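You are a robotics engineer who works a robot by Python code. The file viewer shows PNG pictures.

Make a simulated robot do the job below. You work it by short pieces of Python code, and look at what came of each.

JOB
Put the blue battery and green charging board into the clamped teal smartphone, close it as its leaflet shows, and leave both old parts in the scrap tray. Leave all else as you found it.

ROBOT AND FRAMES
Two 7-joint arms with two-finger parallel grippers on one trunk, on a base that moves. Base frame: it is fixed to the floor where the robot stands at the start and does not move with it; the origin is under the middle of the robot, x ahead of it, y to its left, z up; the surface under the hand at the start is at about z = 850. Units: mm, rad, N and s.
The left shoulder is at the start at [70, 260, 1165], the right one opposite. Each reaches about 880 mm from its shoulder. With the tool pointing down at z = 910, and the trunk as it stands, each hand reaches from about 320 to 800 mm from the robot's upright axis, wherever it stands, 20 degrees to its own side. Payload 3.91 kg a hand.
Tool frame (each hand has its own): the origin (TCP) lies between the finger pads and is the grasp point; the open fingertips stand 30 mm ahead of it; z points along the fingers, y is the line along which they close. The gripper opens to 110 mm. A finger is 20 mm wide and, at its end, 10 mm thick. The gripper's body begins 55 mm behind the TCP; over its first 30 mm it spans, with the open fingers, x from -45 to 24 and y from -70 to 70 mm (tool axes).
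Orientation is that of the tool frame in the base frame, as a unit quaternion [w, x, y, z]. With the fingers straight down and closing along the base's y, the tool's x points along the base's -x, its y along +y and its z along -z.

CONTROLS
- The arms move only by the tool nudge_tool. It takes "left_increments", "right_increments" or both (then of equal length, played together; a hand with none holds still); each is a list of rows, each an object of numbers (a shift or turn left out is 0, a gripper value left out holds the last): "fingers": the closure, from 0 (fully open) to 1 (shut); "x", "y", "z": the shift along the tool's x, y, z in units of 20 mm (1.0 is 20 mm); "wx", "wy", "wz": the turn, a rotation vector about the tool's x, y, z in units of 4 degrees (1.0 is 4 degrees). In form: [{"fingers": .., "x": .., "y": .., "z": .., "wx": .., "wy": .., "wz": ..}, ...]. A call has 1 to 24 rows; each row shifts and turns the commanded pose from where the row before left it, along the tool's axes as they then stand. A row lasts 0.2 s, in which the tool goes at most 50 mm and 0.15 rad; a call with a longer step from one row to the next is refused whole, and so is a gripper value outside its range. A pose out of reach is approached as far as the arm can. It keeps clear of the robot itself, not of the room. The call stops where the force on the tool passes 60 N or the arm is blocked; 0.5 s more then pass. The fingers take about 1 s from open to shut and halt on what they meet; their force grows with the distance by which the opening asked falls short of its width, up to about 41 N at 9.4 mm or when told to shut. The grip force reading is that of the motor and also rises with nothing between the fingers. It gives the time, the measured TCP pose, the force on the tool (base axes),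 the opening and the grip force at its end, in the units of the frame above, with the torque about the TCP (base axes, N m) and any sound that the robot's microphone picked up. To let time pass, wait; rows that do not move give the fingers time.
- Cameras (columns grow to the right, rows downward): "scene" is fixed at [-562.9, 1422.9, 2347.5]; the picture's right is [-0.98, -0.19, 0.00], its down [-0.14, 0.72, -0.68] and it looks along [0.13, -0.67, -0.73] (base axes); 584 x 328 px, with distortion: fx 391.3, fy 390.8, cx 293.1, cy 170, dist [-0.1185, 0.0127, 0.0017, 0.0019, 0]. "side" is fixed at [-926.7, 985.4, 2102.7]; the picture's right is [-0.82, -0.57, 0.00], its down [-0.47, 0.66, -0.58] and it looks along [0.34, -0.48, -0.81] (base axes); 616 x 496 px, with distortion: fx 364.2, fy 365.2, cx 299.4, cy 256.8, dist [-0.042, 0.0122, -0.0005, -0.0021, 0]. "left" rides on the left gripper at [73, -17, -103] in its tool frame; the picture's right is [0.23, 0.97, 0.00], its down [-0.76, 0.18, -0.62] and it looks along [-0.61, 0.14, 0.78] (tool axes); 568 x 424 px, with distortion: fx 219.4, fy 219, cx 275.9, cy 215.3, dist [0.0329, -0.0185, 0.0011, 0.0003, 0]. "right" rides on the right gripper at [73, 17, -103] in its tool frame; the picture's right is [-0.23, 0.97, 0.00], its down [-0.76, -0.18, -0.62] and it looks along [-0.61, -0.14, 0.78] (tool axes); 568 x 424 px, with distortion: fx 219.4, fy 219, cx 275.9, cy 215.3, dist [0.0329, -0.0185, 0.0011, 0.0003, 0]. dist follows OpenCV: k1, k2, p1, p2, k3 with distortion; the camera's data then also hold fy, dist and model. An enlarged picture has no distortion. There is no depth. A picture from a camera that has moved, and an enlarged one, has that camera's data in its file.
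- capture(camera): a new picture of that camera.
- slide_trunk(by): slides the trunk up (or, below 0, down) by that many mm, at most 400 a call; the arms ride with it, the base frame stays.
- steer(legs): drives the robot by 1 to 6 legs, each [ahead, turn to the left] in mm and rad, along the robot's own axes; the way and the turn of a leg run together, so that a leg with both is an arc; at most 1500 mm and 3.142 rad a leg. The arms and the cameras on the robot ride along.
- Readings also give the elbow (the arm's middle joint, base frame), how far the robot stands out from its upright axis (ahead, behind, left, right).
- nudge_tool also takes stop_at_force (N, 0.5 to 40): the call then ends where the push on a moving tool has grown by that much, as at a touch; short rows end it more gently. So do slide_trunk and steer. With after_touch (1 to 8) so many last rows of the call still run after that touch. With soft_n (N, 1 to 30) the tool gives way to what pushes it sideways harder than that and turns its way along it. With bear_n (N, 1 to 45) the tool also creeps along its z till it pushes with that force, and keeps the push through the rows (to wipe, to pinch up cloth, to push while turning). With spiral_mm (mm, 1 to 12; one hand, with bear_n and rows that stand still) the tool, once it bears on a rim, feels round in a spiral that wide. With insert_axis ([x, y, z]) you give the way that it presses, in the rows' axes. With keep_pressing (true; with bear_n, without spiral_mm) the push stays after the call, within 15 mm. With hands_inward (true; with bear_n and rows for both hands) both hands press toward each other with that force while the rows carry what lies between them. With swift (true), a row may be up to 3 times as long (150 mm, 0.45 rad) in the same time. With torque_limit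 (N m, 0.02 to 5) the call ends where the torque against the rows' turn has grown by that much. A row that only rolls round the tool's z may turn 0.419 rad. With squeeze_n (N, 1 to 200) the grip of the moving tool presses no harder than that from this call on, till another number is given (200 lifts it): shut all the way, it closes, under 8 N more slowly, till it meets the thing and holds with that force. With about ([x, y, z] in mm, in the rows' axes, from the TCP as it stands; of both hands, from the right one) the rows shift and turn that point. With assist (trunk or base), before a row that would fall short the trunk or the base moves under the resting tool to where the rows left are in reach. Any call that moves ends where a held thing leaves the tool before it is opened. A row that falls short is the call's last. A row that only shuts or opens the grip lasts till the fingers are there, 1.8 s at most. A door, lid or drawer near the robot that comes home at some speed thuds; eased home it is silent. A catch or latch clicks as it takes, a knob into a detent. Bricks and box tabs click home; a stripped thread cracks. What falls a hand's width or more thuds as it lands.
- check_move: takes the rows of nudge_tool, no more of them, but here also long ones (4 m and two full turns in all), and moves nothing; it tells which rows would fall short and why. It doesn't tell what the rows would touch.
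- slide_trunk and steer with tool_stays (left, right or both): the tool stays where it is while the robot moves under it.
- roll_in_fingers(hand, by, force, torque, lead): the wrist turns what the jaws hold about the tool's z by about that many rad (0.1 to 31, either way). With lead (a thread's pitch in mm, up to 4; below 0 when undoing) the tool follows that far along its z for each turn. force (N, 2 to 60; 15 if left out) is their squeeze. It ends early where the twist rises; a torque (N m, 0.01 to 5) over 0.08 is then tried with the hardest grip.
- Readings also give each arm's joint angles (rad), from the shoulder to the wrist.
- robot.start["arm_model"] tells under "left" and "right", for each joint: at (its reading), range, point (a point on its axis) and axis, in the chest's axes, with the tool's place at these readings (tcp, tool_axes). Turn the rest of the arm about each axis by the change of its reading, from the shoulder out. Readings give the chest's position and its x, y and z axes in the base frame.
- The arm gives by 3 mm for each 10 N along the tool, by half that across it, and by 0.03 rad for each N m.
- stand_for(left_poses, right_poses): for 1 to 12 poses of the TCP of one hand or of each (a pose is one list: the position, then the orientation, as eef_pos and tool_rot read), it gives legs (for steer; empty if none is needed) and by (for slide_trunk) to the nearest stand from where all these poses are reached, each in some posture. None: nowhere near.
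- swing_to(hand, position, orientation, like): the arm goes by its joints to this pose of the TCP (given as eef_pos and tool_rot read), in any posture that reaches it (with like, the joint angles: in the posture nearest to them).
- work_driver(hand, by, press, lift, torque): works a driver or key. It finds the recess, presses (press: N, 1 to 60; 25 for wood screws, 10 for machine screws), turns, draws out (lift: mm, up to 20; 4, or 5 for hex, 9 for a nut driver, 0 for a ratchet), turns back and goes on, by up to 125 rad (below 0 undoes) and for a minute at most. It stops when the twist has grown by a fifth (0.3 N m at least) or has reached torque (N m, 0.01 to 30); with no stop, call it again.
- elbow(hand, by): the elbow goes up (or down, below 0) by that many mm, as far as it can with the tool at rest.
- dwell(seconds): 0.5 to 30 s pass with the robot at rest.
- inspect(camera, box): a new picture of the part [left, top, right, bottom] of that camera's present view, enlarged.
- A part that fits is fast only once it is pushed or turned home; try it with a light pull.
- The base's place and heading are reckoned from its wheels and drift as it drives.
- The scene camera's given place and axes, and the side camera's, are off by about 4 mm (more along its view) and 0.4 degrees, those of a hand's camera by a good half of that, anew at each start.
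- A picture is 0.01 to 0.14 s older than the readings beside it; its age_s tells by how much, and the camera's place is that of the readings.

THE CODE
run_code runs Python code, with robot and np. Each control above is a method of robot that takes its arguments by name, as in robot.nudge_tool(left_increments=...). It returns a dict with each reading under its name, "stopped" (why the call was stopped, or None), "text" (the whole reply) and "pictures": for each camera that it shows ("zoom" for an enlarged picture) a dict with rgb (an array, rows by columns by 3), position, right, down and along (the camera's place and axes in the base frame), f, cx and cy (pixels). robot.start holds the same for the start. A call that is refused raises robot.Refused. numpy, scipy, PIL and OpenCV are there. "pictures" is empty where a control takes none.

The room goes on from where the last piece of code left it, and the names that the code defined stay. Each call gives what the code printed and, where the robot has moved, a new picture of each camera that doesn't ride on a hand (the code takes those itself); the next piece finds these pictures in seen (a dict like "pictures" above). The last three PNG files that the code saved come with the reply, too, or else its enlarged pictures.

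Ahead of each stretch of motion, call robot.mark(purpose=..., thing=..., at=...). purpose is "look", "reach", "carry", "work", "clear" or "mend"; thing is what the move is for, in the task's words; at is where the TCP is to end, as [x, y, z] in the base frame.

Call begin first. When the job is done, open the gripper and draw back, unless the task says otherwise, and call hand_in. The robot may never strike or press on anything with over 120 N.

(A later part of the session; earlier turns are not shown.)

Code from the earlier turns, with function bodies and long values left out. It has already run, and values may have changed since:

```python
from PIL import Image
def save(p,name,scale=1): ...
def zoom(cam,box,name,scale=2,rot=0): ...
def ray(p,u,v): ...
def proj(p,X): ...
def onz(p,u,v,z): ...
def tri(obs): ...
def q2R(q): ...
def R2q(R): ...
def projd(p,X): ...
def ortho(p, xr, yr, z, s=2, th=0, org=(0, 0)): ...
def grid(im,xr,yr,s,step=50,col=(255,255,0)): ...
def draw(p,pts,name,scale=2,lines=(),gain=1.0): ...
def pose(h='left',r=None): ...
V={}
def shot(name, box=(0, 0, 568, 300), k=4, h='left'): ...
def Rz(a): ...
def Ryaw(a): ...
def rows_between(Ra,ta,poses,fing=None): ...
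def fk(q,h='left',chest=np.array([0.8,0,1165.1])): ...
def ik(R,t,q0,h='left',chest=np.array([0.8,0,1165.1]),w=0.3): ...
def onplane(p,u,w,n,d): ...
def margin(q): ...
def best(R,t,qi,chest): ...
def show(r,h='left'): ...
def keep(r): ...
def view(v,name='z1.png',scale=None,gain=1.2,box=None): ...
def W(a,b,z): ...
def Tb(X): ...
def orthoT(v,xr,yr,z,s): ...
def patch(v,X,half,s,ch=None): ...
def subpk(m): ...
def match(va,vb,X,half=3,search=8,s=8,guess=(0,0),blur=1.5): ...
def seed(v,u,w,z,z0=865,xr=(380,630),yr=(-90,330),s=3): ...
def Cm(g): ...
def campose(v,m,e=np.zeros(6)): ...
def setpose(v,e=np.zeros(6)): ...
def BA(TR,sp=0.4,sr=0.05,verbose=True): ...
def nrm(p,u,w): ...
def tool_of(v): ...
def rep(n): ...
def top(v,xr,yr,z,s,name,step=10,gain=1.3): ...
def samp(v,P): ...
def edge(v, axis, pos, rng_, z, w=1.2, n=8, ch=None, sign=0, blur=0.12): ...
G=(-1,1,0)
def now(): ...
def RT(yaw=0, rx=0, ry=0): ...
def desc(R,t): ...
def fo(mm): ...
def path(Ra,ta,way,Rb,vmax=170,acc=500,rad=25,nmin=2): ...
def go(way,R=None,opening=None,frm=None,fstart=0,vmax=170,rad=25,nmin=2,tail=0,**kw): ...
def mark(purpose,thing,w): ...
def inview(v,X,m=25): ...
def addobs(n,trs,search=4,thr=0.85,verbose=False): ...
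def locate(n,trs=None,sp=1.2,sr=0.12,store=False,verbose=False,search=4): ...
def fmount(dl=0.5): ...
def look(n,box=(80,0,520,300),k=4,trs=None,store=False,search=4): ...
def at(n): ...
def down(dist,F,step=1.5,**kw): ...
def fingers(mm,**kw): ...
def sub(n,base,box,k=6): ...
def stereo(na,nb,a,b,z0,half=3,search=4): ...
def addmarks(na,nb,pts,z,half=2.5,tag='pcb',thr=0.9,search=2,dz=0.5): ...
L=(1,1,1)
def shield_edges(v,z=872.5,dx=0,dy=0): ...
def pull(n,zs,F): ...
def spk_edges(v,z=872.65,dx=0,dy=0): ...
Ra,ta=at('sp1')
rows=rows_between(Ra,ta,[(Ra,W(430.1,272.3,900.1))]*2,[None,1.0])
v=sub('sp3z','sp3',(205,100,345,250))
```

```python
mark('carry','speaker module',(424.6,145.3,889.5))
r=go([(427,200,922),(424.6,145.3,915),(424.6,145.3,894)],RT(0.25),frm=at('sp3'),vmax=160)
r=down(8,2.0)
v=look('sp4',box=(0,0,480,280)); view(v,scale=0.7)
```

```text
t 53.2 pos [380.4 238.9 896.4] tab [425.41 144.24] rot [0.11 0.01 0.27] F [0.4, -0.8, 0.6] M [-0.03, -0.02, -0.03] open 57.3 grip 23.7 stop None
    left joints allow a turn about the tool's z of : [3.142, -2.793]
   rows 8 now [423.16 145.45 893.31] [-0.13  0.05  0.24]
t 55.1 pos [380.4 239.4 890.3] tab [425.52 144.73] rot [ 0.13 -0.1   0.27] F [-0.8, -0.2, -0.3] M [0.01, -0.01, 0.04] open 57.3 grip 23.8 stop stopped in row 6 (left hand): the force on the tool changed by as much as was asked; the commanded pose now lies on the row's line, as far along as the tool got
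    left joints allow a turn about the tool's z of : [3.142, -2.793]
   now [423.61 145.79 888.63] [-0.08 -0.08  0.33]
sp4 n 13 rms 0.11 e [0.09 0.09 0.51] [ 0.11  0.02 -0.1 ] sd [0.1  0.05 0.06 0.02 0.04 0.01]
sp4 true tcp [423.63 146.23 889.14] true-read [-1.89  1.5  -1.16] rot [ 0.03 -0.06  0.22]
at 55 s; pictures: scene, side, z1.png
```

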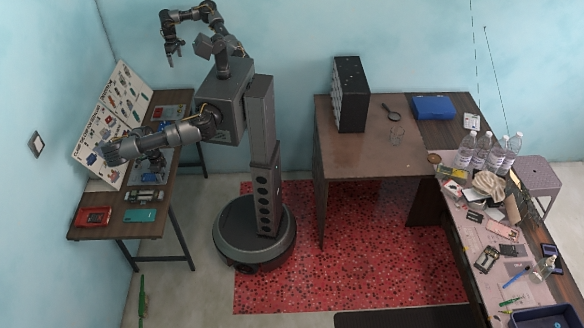

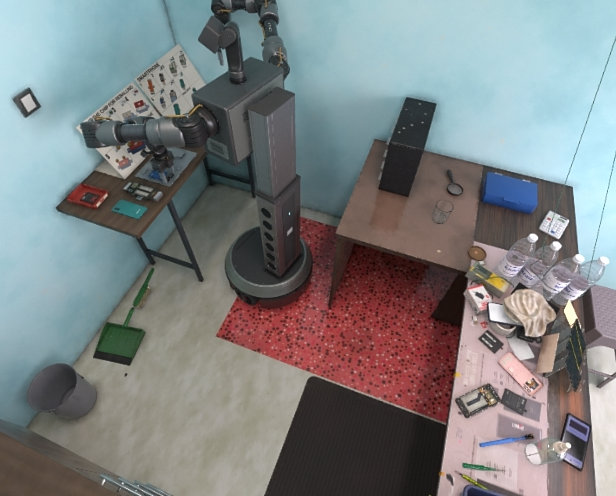

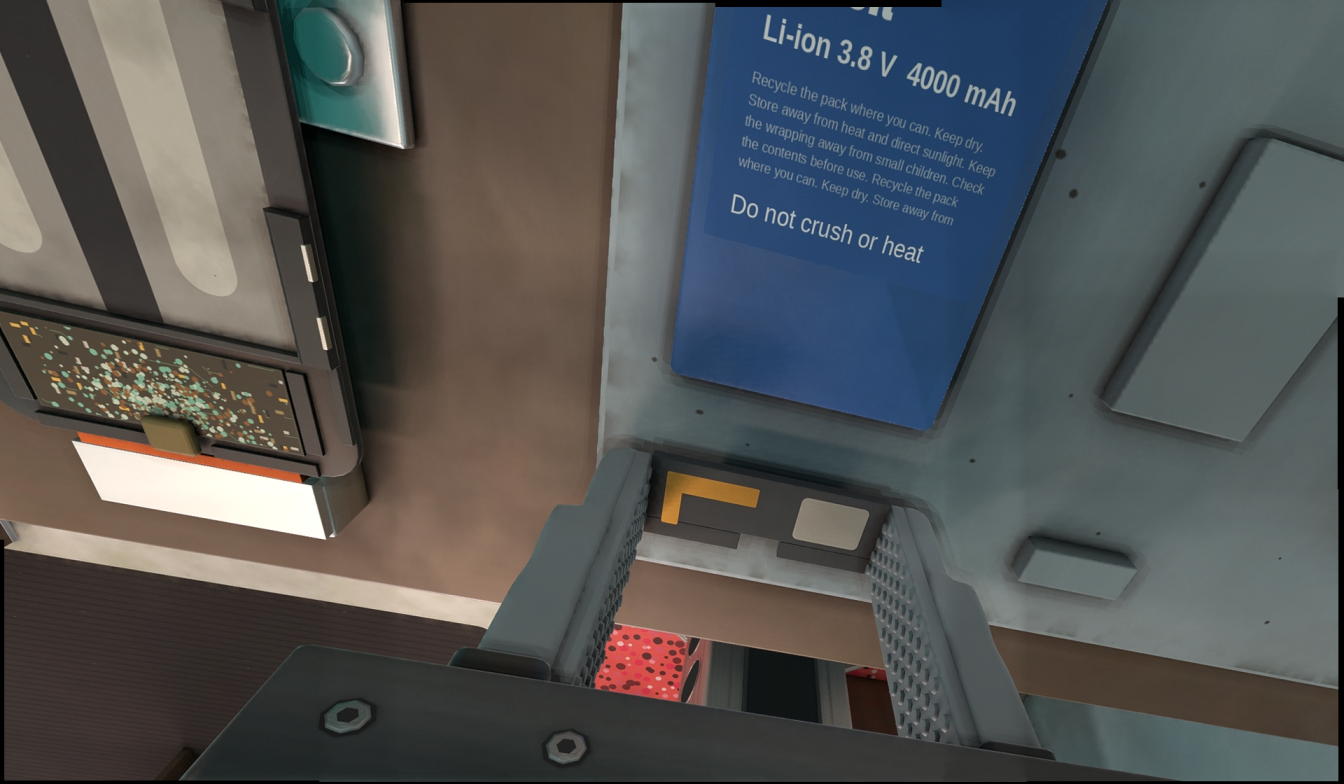

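```python
v=sub('sp4z','sp4',(0,80,140,200))
print('usb',[ (lambda s: None if s is None else (np.round(Tb(s[0]),2),round(s[1],2),s[2]))(stereo('sp3z','sp4z',a,b,869,half=2.5,search=3)) for a,b in [(437,293),(437,282),(436,270),(436,260),(436,252)]])
mark('clear','speaker module',(423.6,146.2,915))
fingers(65)
mark('reach','old charging board',(426.5,272.4,918))
r=go([(423.6,146.2,926),(426.5,272.4,932),(426.5,272.4,918)],RT(0.28),opening=18,frm=at('sp4'),fstart=0.35,vmax=160,rad=20)
v=look('od0',box=(100,0,568,280)); view(v,scale=0.7)
v=sub('od0z','od0',(205,110,345,240)); view(v,'z2.png',scale=1.4,gain=1.7)
```

```text
usb [(array([437.14, 292.99, 869.26]), 0.96, 0.2), (array([437.13, 282.01, 869.24]), 0.98, 0.2), (array([436.09, 270.03, 869.22]), 0.95, 0.2), (array([436.1 , 260.04, 869.25]), 0.92, 0.2), (array([435.86, 252.01, 869.16]), 0.58, 2.2)]
t 55.8 pos [380.5 239.3 890.2] tab [425.6  144.61] rot [ 0.13 -0.1   0.27] F [-0.6, 0.7, -0.5] M [0.0, -0.03, 0.04] open 65.1 grip 0.1 stop None
    left joints allow a turn about the tool's z of : [3.142, -2.793]
t 58.2 pos [352.7 360.9 918.7] tab [426.74 269.34] rot [-0.04  0.34  0.61] F [-0.7, 0.8, 0.7] M [-0.02, 0.02, 0.02] open 18.0 grip 0.0 stop None
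    left joints allow a turn about the tool's z of : [2.793, -2.967]
   rows 9 now [426.27 269.71 915.59] [-0.03  0.21  0.67]
od0 n 16 rms 0.09 e [0.03 0.76 0.93] [ 0.05  0.13 -0.08] sd [0.1  0.05 0.11 0.02 0.03 0.01]
od0 true tcp [426.04 270.67 916.68] true-read [-0.69  1.33 -2.02] rot [0.02 0.34 0.59]
at 58 s; pictures: scene, side, z1.png, z2.png
```

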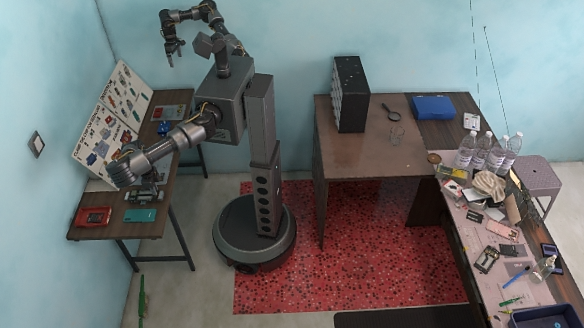

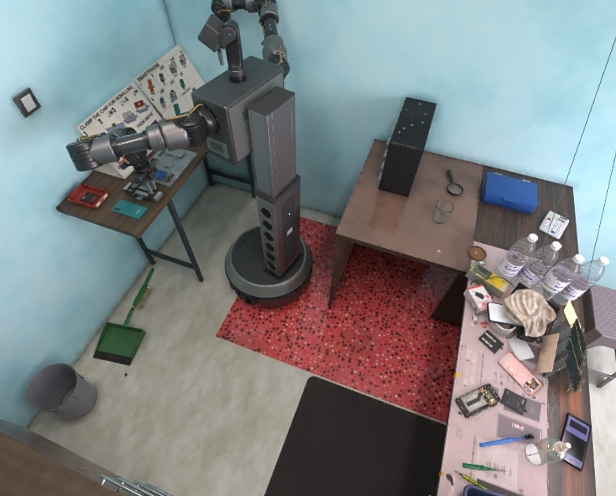

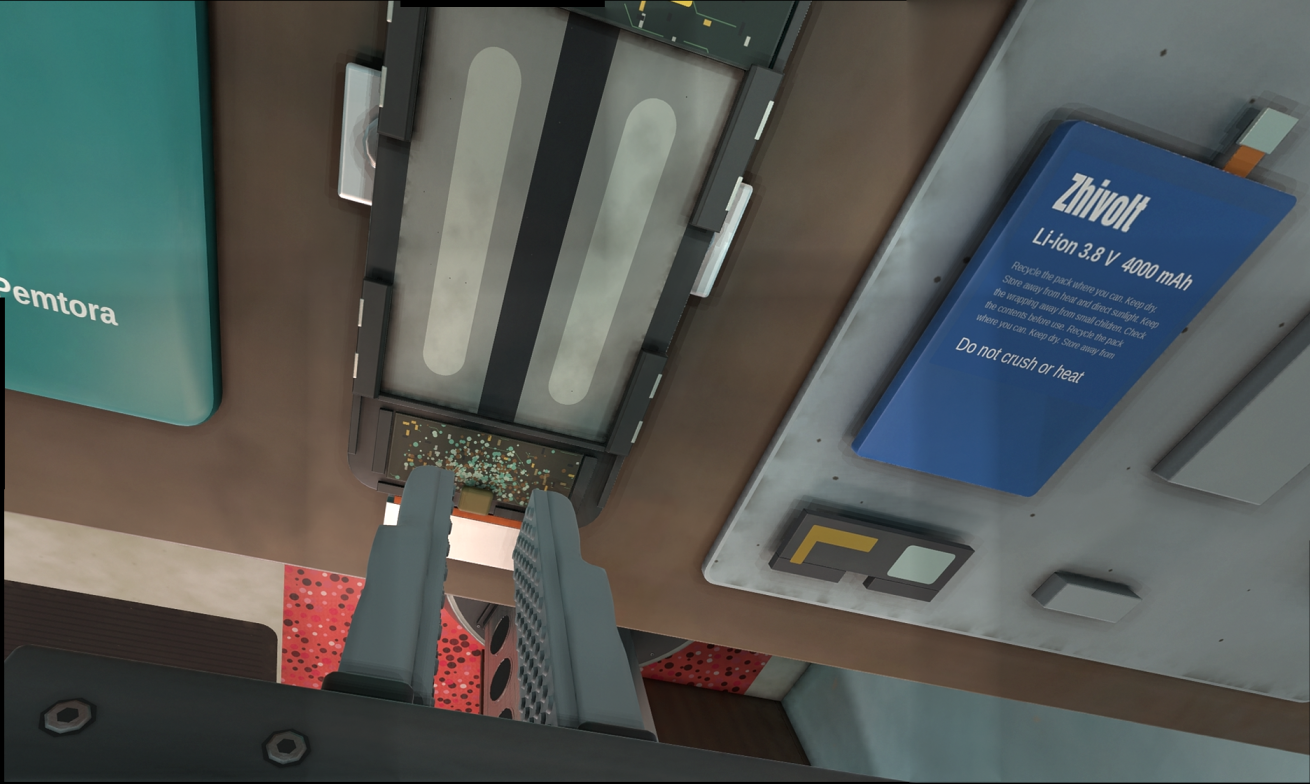

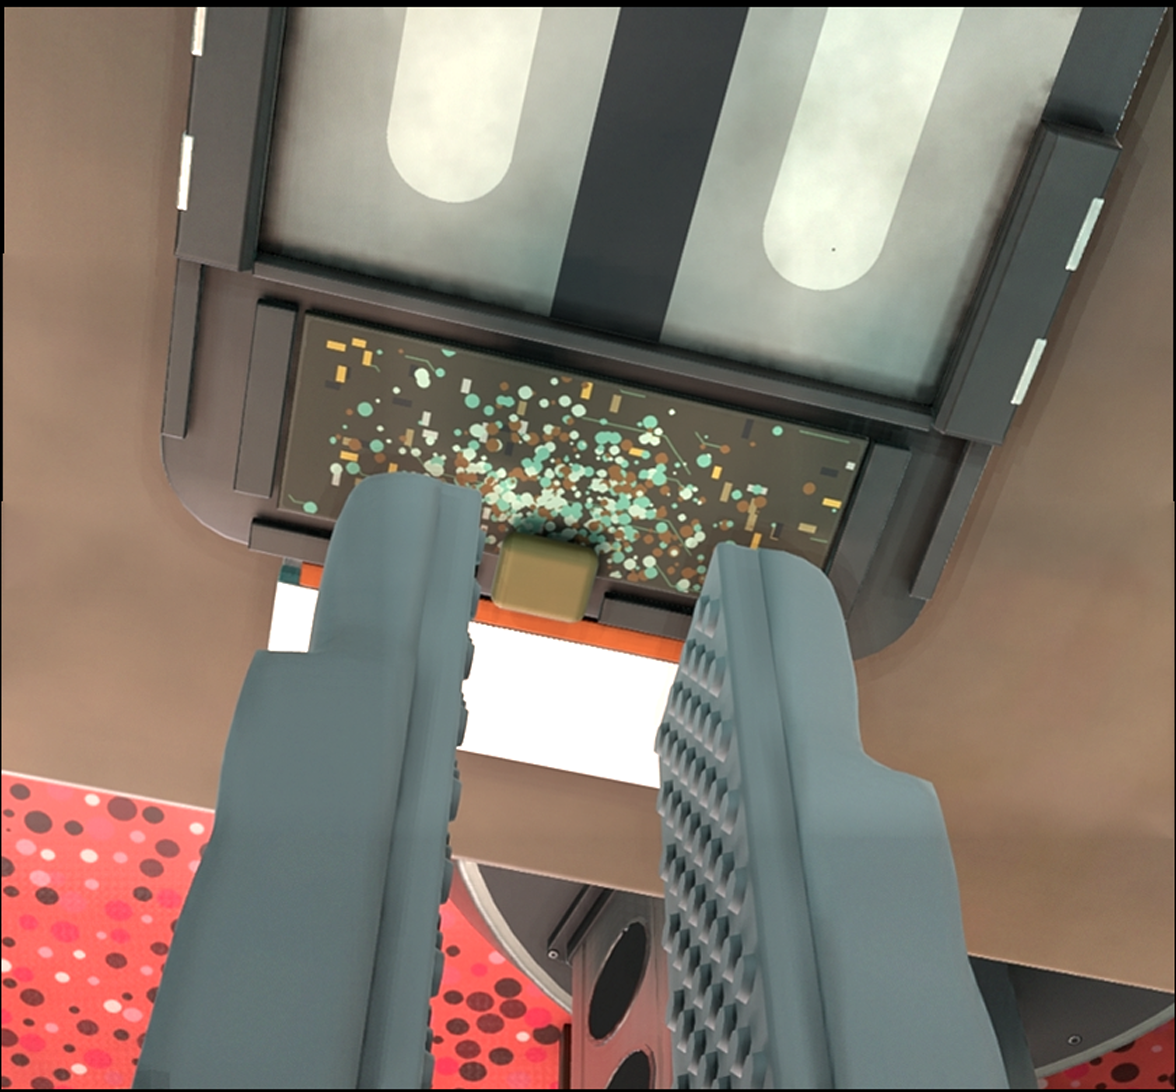

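```python
top(V['od0z'],(408,452),(232,312),869.25,15,'z1.png',step=5,gain=2.0)
top(V['sp4z'],(408,452),(232,312),869.25,15,'z2.png',step=5,gain=2.0)
top(V['sh5'],(552,596),(-38,42),852.5,15,'z3.png',step=5,gain=1.6)
for n in ('od0z','sp4z'):
    v=V[n]; print(n,'L',edge(v,'y',296.7,(424,439),869.25,ch=L,w=0.5),'R',edge(v,'y',248,(424,439),869.25,ch=L,w=0.5),'far',edge(v,'x',440.2,(251,294),869.25,ch=L,w=0.7),'near',edge(v,'x',421.7,(255,264),869.25,ch=L,w=0.7))
for n in ('sh5','sh4','h1'):
    v=V[n]; print(n,'L',edge(v,'y',26,(566,581),852.5,ch=G,w=1.5),'R',edge(v,'y',-22.5,(566,581),852.5,ch=G,w=1.5),'far',edge(v,'x',582.5,(-20,24),852.5,ch=G,w=1.5),'near',edge(v,'x',564,(9,24),852.5,ch=G,w=1.5))
```

```text
od0z L (297.06, 0.13, 0.01) R (247.69, 0.72, 0.14) far (439.88, 0.14, 0.12) near (421.63, 0.82, 0.39)
sp4z L (297.06, -0.1, 0.2) R (247.63, 0.13, 0.01) far (440.03, 0.24, 0.01) near (421.56, -0.29, 0.42)
sh5 L (25.59, -1.7, 0.76) R (-23.09, -0.15, 0.53) far (582.88, 0.81, 0.97) near (564.71, 10.18, 0.64)
sh4 L (26.21, 5.66, 0.77) R (-22.94, 2.38, 0.58) far (582.71, 0.91, 0.92) near (565.04, 5.31, 0.38)
h1 L (25.64, 0.45, 0.8) R (-22.74, 5.58, 0.52) far (583.34, 0.91, 0.84) near (565.26, 0.23, 0.74)
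at 58 s; pictures: z1.png, z2.png, z3.png
```

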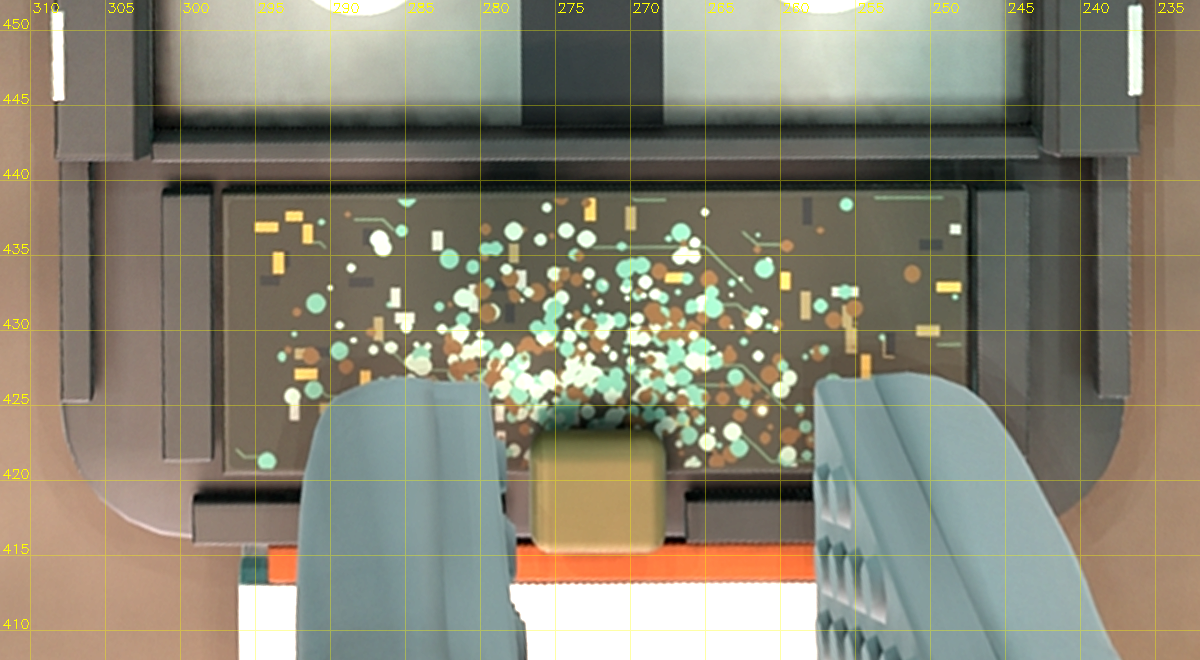

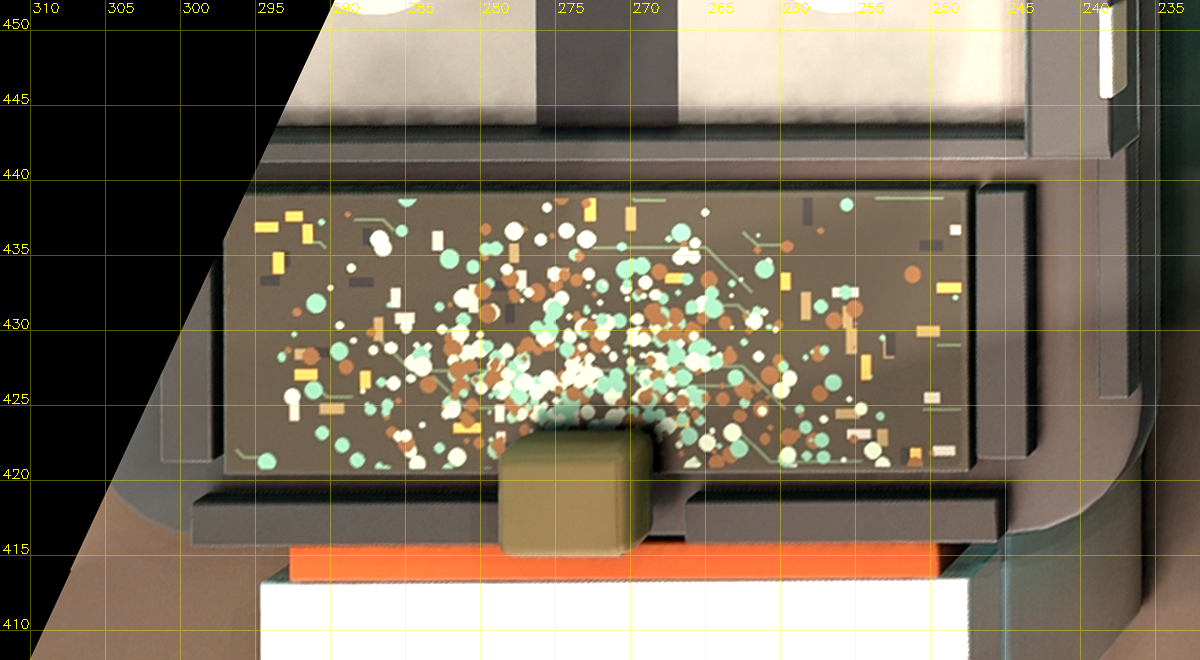

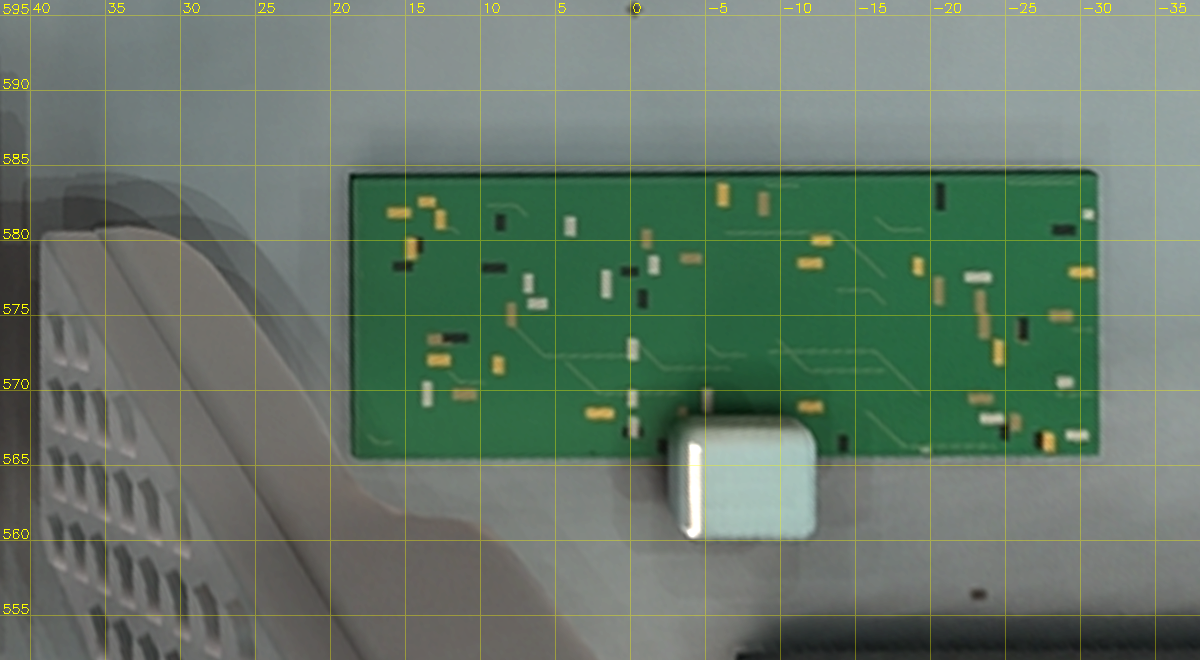

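```python
mark('reach','old charging board',(427,272.3,900))
r=go([(427,272.3,902.5)],RT(0.45,0.02,0.2),frm=at('od0'),nmin=3)
r=down(5,2.0,step=1.0)
v=look('od1',box=(100,0,568,280))
v=sub('od1z','od1',(205,130,345,250)); view(v,'z1.png',scale=1.4,gain=1.7)
```

```text
t 59.3 pos [352.2 363.9 905.5] tab [426.94 272.37] rot [-0.17  0.44  0.49] F [-0.2, 0.6, 0.4] M [0.02, -0.04, -0.01] open 18.0 grip 0.0 stop None
    left joints allow a turn about the tool's z of : [2.793, -3.142]
   rows 3 now [426.18 272.28 902.56] [-0.04  0.34  0.55]
t 60.8 pos [354.3 363.2 901.9] tab [428.83 271.2 ] rot [-0.17  0.44  0.49] F [0.3, -0.3, -0.3] M [0.01, 0.0, -0.02] open 18.0 grip 0.1 stop stopped in row 5 (left hand): the force on the tool changed by as much as was asked; the commanded pose now lies on the row's line, as far along as the tool got
    left joints allow a turn about the tool's z of : [2.793, -3.142]
   now [427.33 271.81 899.33] [-0.04  0.32  0.55]
od1 n 14 rms 0.09 e [0.54 0.62 0.51] [ 0.04  0.05 -0.07] sd [0.09 0.05 0.1  0.02 0.03 0.01]
od1 true tcp [427.75 272.6  899.9 ] true-read [-1.07  1.39 -2.  ] rot [-0.    0.37  0.47]
at 61 s; pictures: scene, side, z1.png
```

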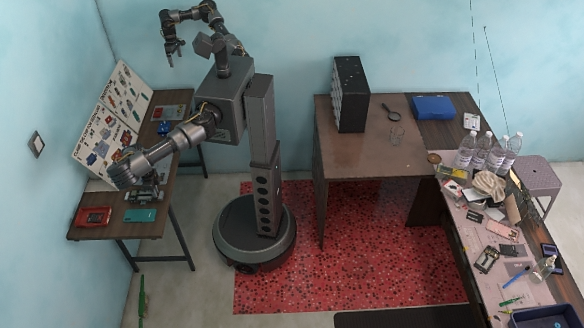

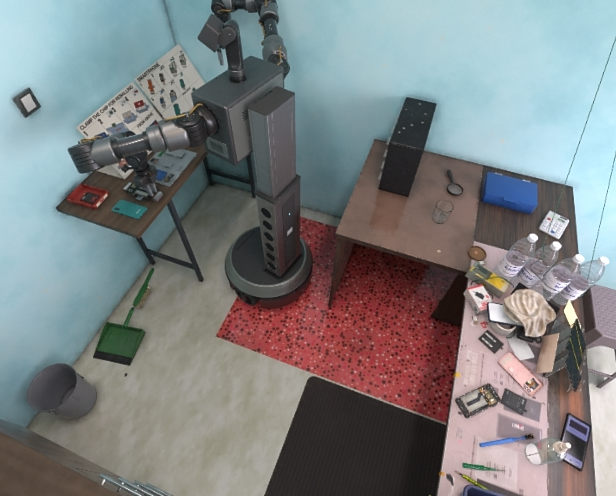

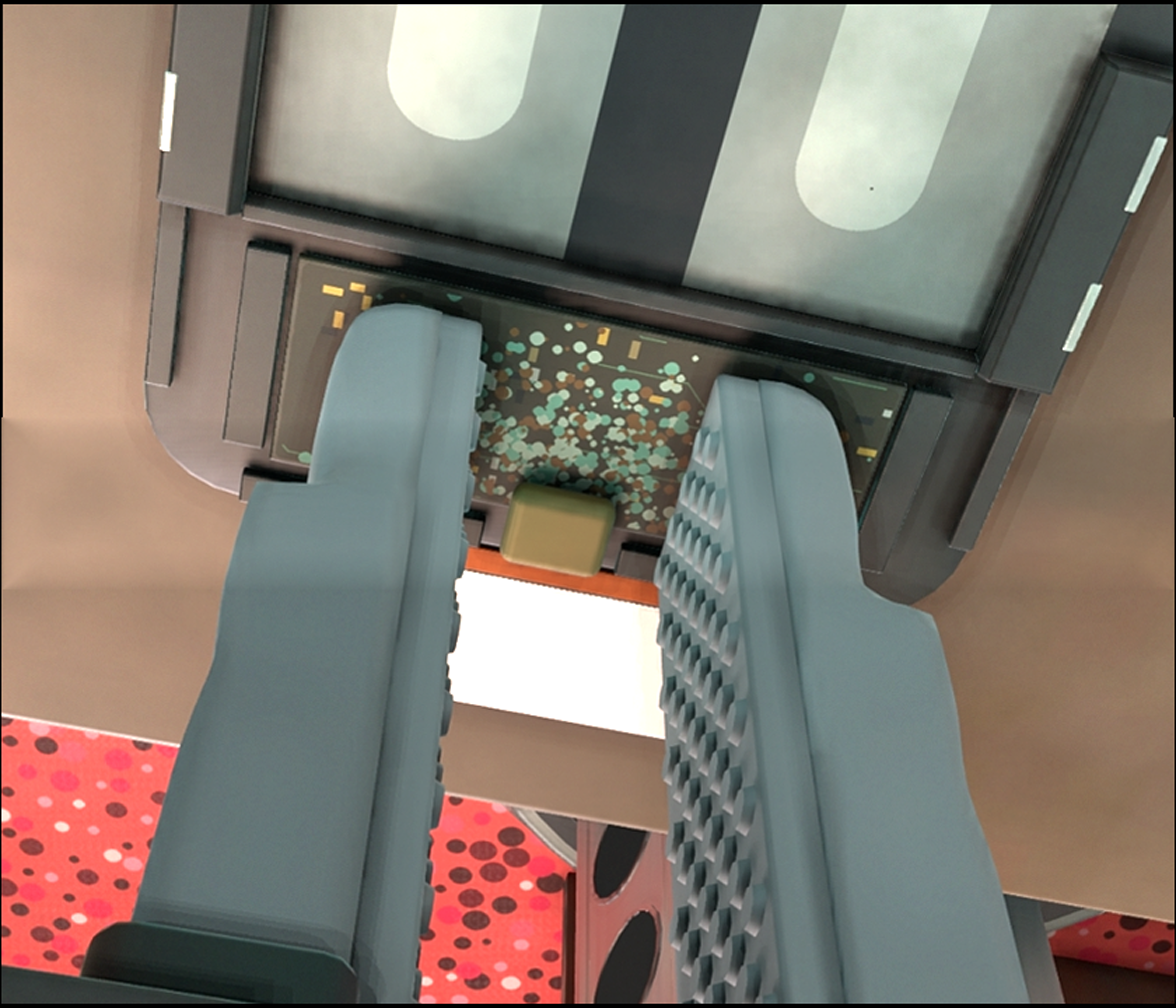

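```python
Ra,ta=at('od1')
rows=rows_between(Ra,ta,[(Ra,W(427.1,272.35,900.0))]*2,[None,1.0])
r=keep(robot.nudge_tool(left_increments=rows,squeeze_n=30))
v=look('od2',box=(100,0,568,280)); v=sub('od2z','od2',(205,130,345,250)); view(v,'z2.png',scale=1.2,gain=1.7)
mark('work','old charging board',(427.1,272.35,919))
r=pull('od2',[1,3,5.5,8,11,14,17,19],25)
v=look('od3',box=(100,0,568,280)); v=sub('od3z','od3',(205,100,345,250)); view(v,scale=1.2,gain=1.7)
zoom('side',[138,183,166,205],'z3.png');
```

```text
t 61.9 pos [353.  362.6 901.2] tab [427.42 270.92] rot [-0.11 -0.01  0.49] F [0.1, -2.9, -0.6] M [-0.01, 0.01, 0.02] open 8.2 grip 32.0 stop None
    left joints allow a turn about the tool's z of : [2.793, -3.142]
od2 n 14 rms 0.08 e [0.53 0.97 0.81] [ 0.06  0.07 -0.08] sd [0.09 0.05 0.1  0.02 0.03 0.01]
od2 true tcp [426.67 272.45 899.98] true-read [-0.75  1.53 -1.22] rot [-0.13 -0.15  0.5 ]
t 63.9 pos [352.  363.9 920.3] tab [426.75 272.42] rot [ 0.01 -0.11  0.49] F [-0.4, 0.0, -0.8] M [0.01, 0.0, 0.01] open 7.9 grip 31.1 stop None
    left joints allow a turn about the tool's z of : [2.793, -3.142]
    heard : pop
od3 n 16 rms 0.08 e [0.63 0.52 0.72] [ 0.09  0.03 -0.02] sd [0.1  0.05 0.11 0.02 0.03 0.01]
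od3 true tcp [427.21 273.01 918.46] true-read [ 0.46  0.59 -1.84] rot [-0.09 -0.16  0.49]
14.75 times; it has an f, cx and cy of its own
at 64 s; pictures: scene, side, z2.png, z1.png, z3.png
```

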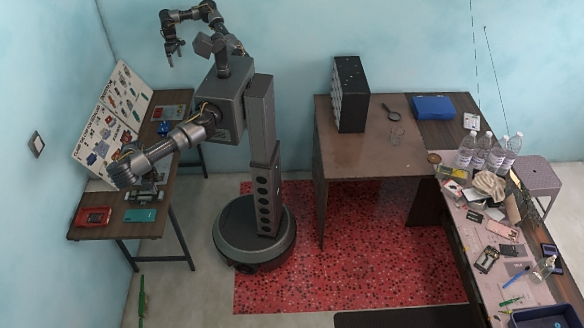

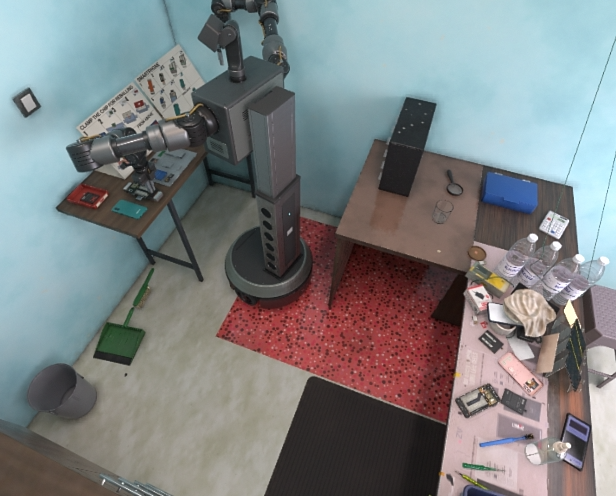

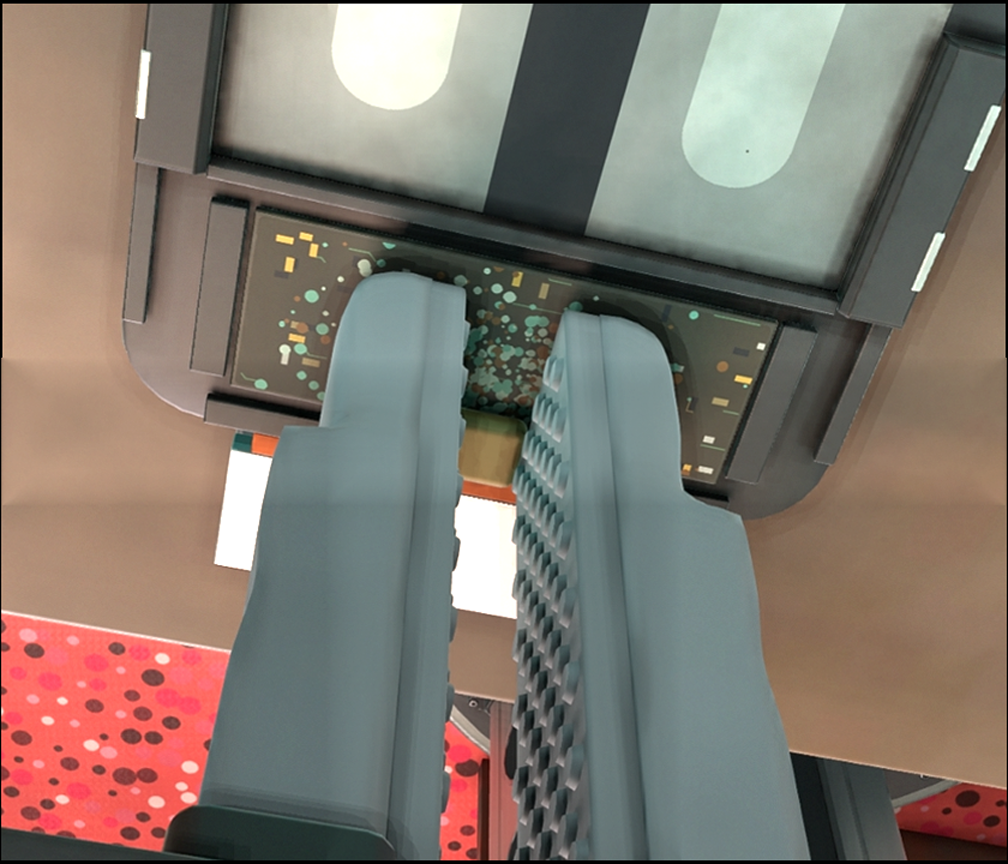

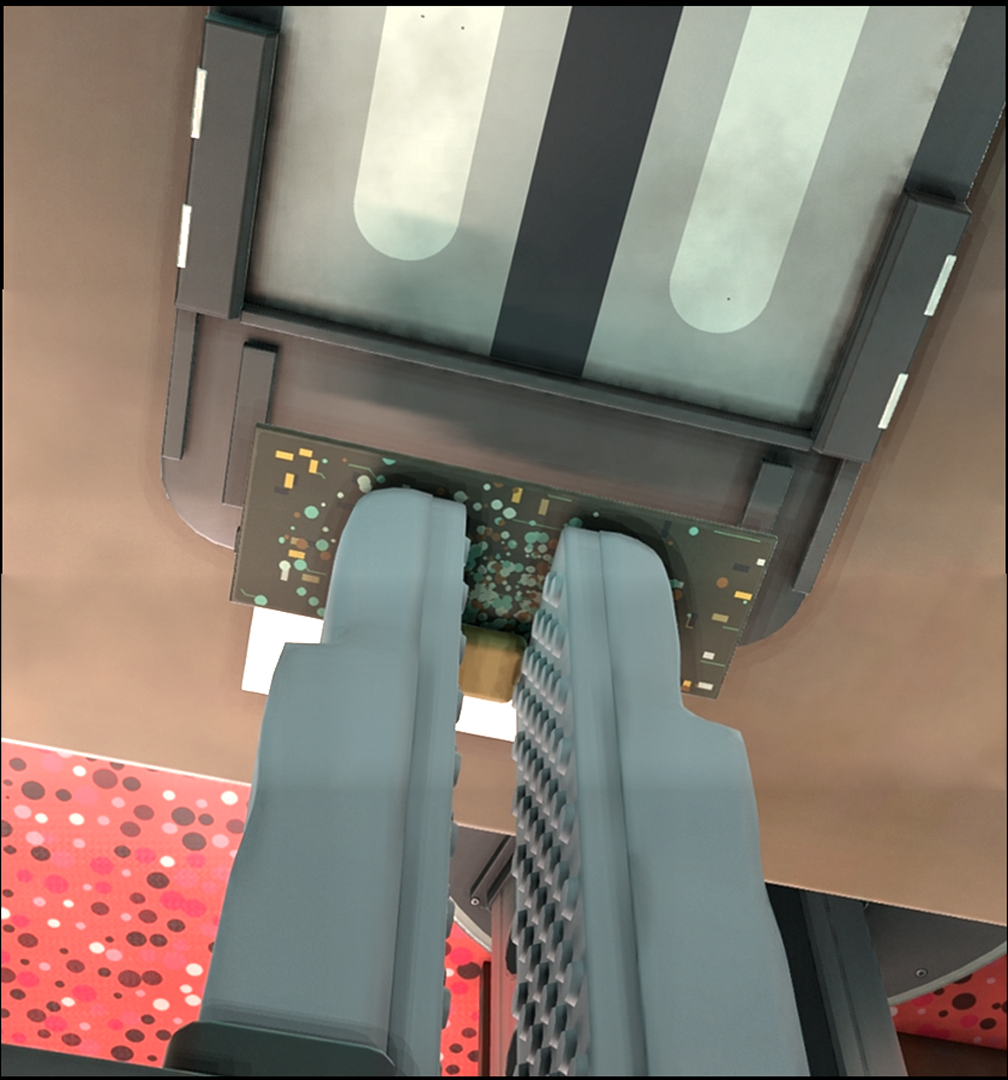

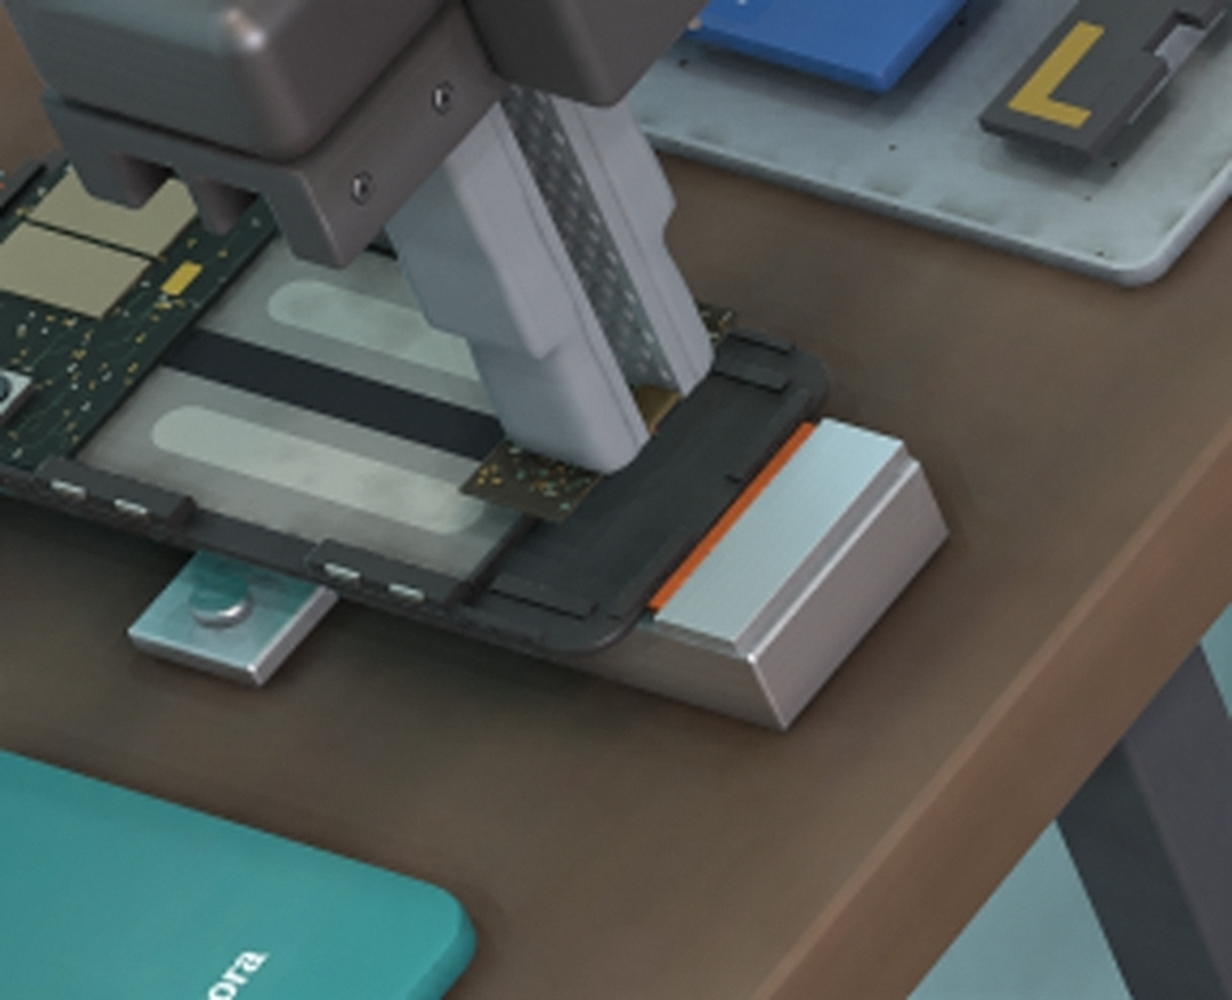

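```python
mark('carry','old charging board',(659,392.5,882))
r=go([(520,320,935),(659,392.5,930),(659,392.5,908)],RT(0.5,-0.05,-0.1),frm=at('od3'),vmax=200,rad=25)
v=shot('tr1',box=(120,40,440,280),k=4); setpose(v); view(v,scale=1)
a=top(v,(630,700),(335,455),854.7,6,None); b=top(v,(630,700),(335,455),870,6,None); Image.fromarray(np.vstack([a,b])).save('z2.png'); rep('tr1')
```

```text
t 66.5 pos [551.2 533.4 909.8] tab [659.81 391.14] rot [ 0.01 -0.11  0.49] F [0.6, -0.7, -0.3] M [0.0, 0.0, 0.0] open 7.9 grip 32.0 stop None
    left joints allow a turn about the tool's z of : [2.094, -4.189]
   rows 11 now [658.  391.4 907.9] [-0.18 -0.29  0.47]
tr1 true tcp [658.  391.4 907.9] true-read [-1.81  0.26 -1.9 ] rot [-0.18 -0.29  0.47]
at 66 s; pictures: scene, side, z1.png, z2.png
```

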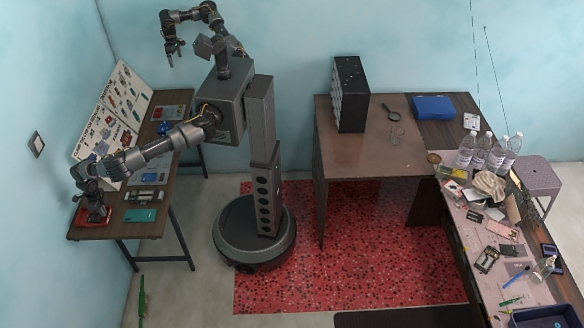

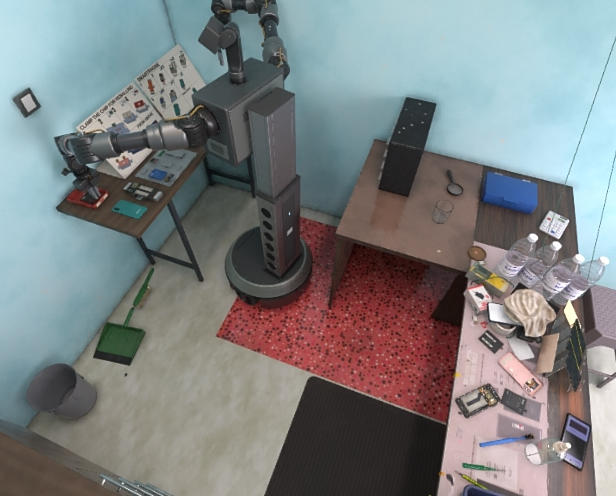

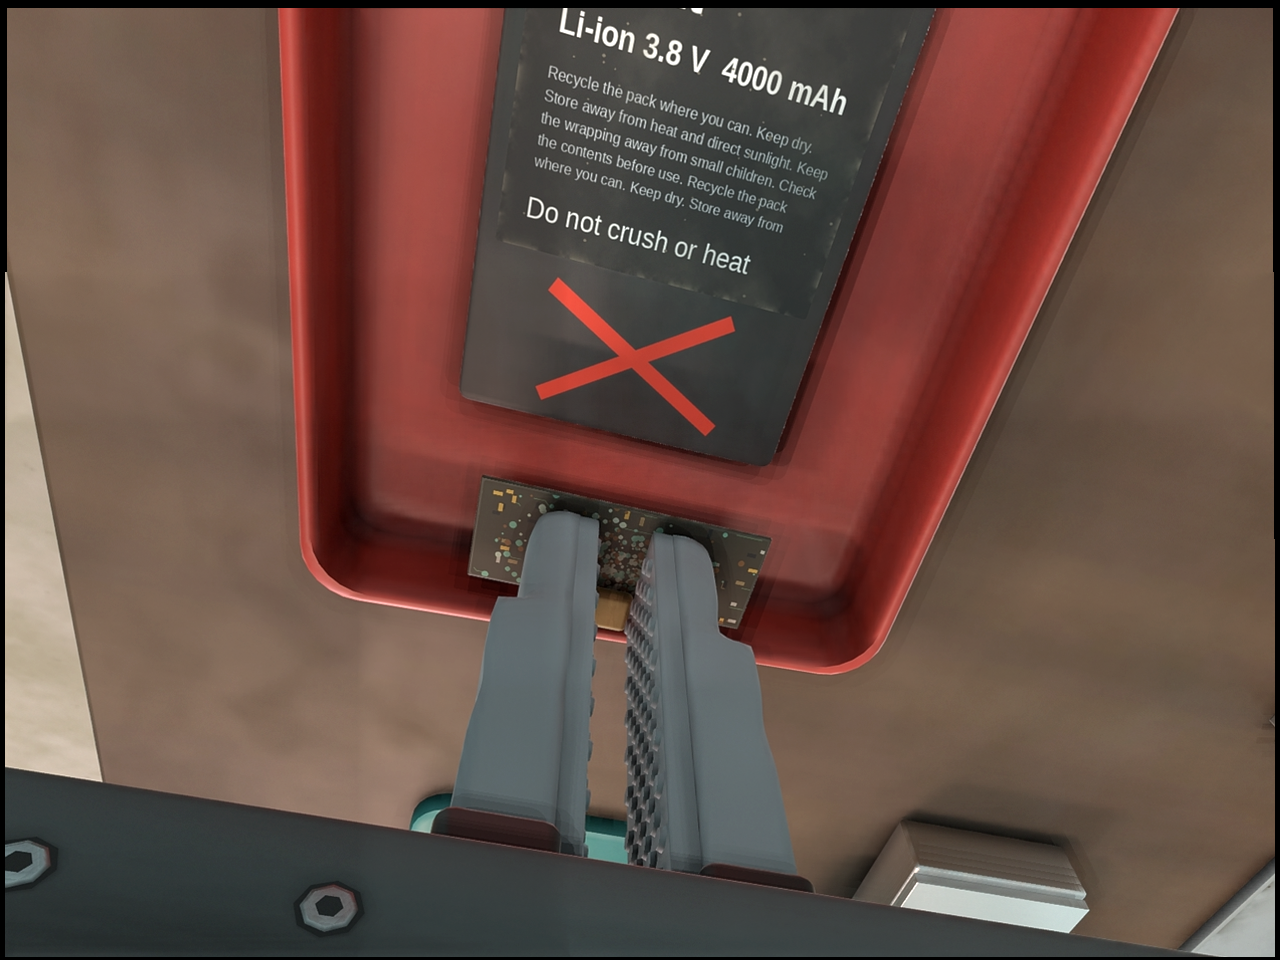

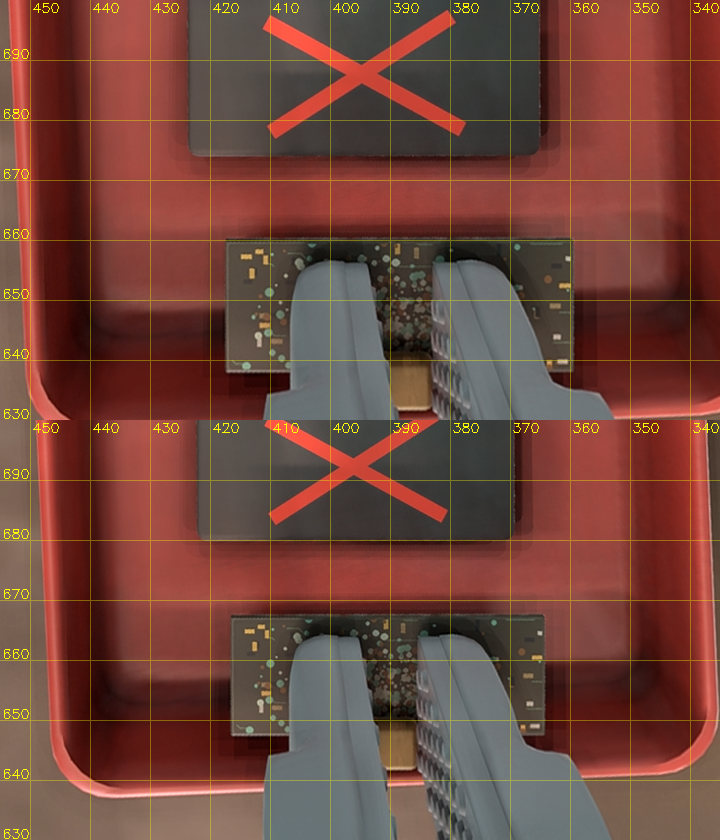

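```python
r=go([(658.5,391.4,886)],frm=at('tr1'),nmin=3)
r=down(8,2.0)
v=shot('tr2',box=(180,100,380,260),k=4); setpose(v); view(v,'z2.png',scale=1.2)
```

```text
t 67.5 pos [550.1 534.3 887.3] tab [658.95 392.27] rot [-0.11 -0.01  0.49] F [0.4, 0.1, -0.3] M [-0.02, -0.02, 0.02] open 7.9 grip 31.7 stop None
    left joints allow a turn about the tool's z of : [2.094, -4.189]
   rows 3 now [657.26 391.7  884.88] [-0.02 -0.18  0.57]
t 68.8 pos [552.  532.9 884.7] tab [660.47 390.47] rot [ 0.01 -0.11  0.49] F [0.4, 0.3, 0.7] M [-0.02, 0.03, 0.02] open 7.9 grip 31.5 stop stopped in row 4 (left hand): the force on the tool changed by as much as was asked; the commanded pose now lies on the row's line, as far along as the tool got
    left joints allow a turn about the tool's z of : [2.094, -4.189]
   now [659.93 389.46 882.36] [-0.14 -0.23  0.55]
at 69 s; pictures: scene, side, z2.png
```

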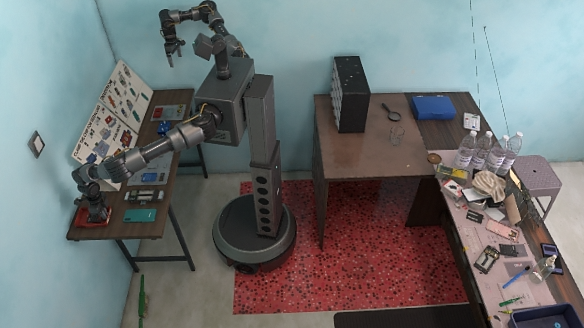

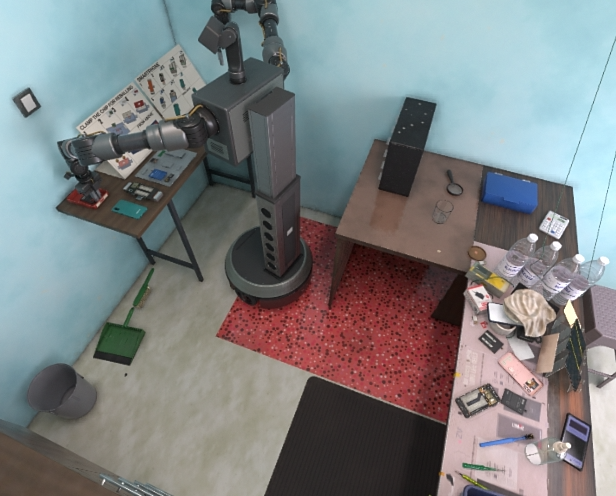

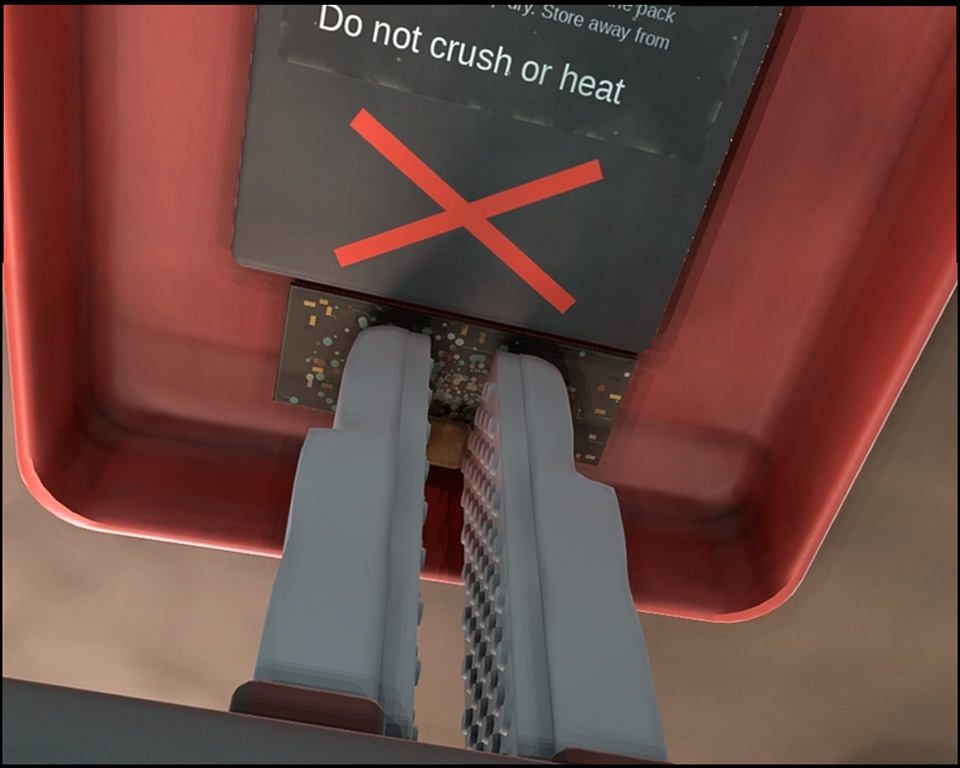

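```python
v=V['sh4']; print('new board L',edge(v,'y',18.6,(567,583),852.5,ch=G,w=1),'R',edge(v,'y',-31,(567,583),852.5,ch=G,w=1),'far',edge(v,'x',584.2,(-28,16),852.5,ch=G,w=1),'near',edge(v,'x',565.5,(0,17),852.5,ch=G,w=1))
mark('clear','old charging board',(659,391,925))
fingers(18)
Ra,ta=now(); a=Tb(ta)
mark('reach','green charging board',(571.6,-6.2,900))
r=go([(a[0],a[1],936),(585,305,940),(571.6,-6.2,930),(571.6,-6.2,900)],RT(0.3,-0.1,-0.2),frm=(Ra,ta),vmax=230,rad=30)
v=look('nd0',box=(0,0,480,280),search=5); view(v,scale=0.7)
v=sub('nd0z','nd0',(205,110,345,240)); view(v,'z2.png',scale=1.2,gain=1.5)
```

```text
new board L (18.54, 0.43, 0.04) R (-31.14, 0.11, 0.04) far (584.43, 0.38, 0.01) near (565.51, 0.28, 0.01)
t 69.4 pos [552.5 532.7 884.5] tab [660.91 390.16] rot [-0.04  0.34  0.49] F [0.2, -0.4, -1.0] M [0.0, 0.0, -0.01] open 17.9 grip 0.0 stop None
    left joints allow a turn about the tool's z of : [2.094, -4.189]
t 73.3 pos [555.5 127.1 901.4] tab [569.83  -5.1 ] rot [ 0.25 -0.2   0.38] F [-0.2, -0.6, -0.2] M [0.0, -0.03, 0.01] open 17.9 grip 0.1 stop None
    left joints allow a turn about the tool's z of : [3.142, -3.142]
   rows 17 now [569.12  -3.93 897.92] [ 0.16 -0.27  0.19]
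nd0 n 18 rms 0.17 e [-0.67  0.28  1.95] [ 0.07 -0.08  0.05] sd [0.09 0.09 0.09 0.03 0.03 0.01]
nd0 true tcp [568.6   -3.59 899.73] true-read [-1.23  1.5  -1.67] rot [ 0.23 -0.35  0.24]
at 73 s; pictures: scene, side, z1.png, z2.png
```

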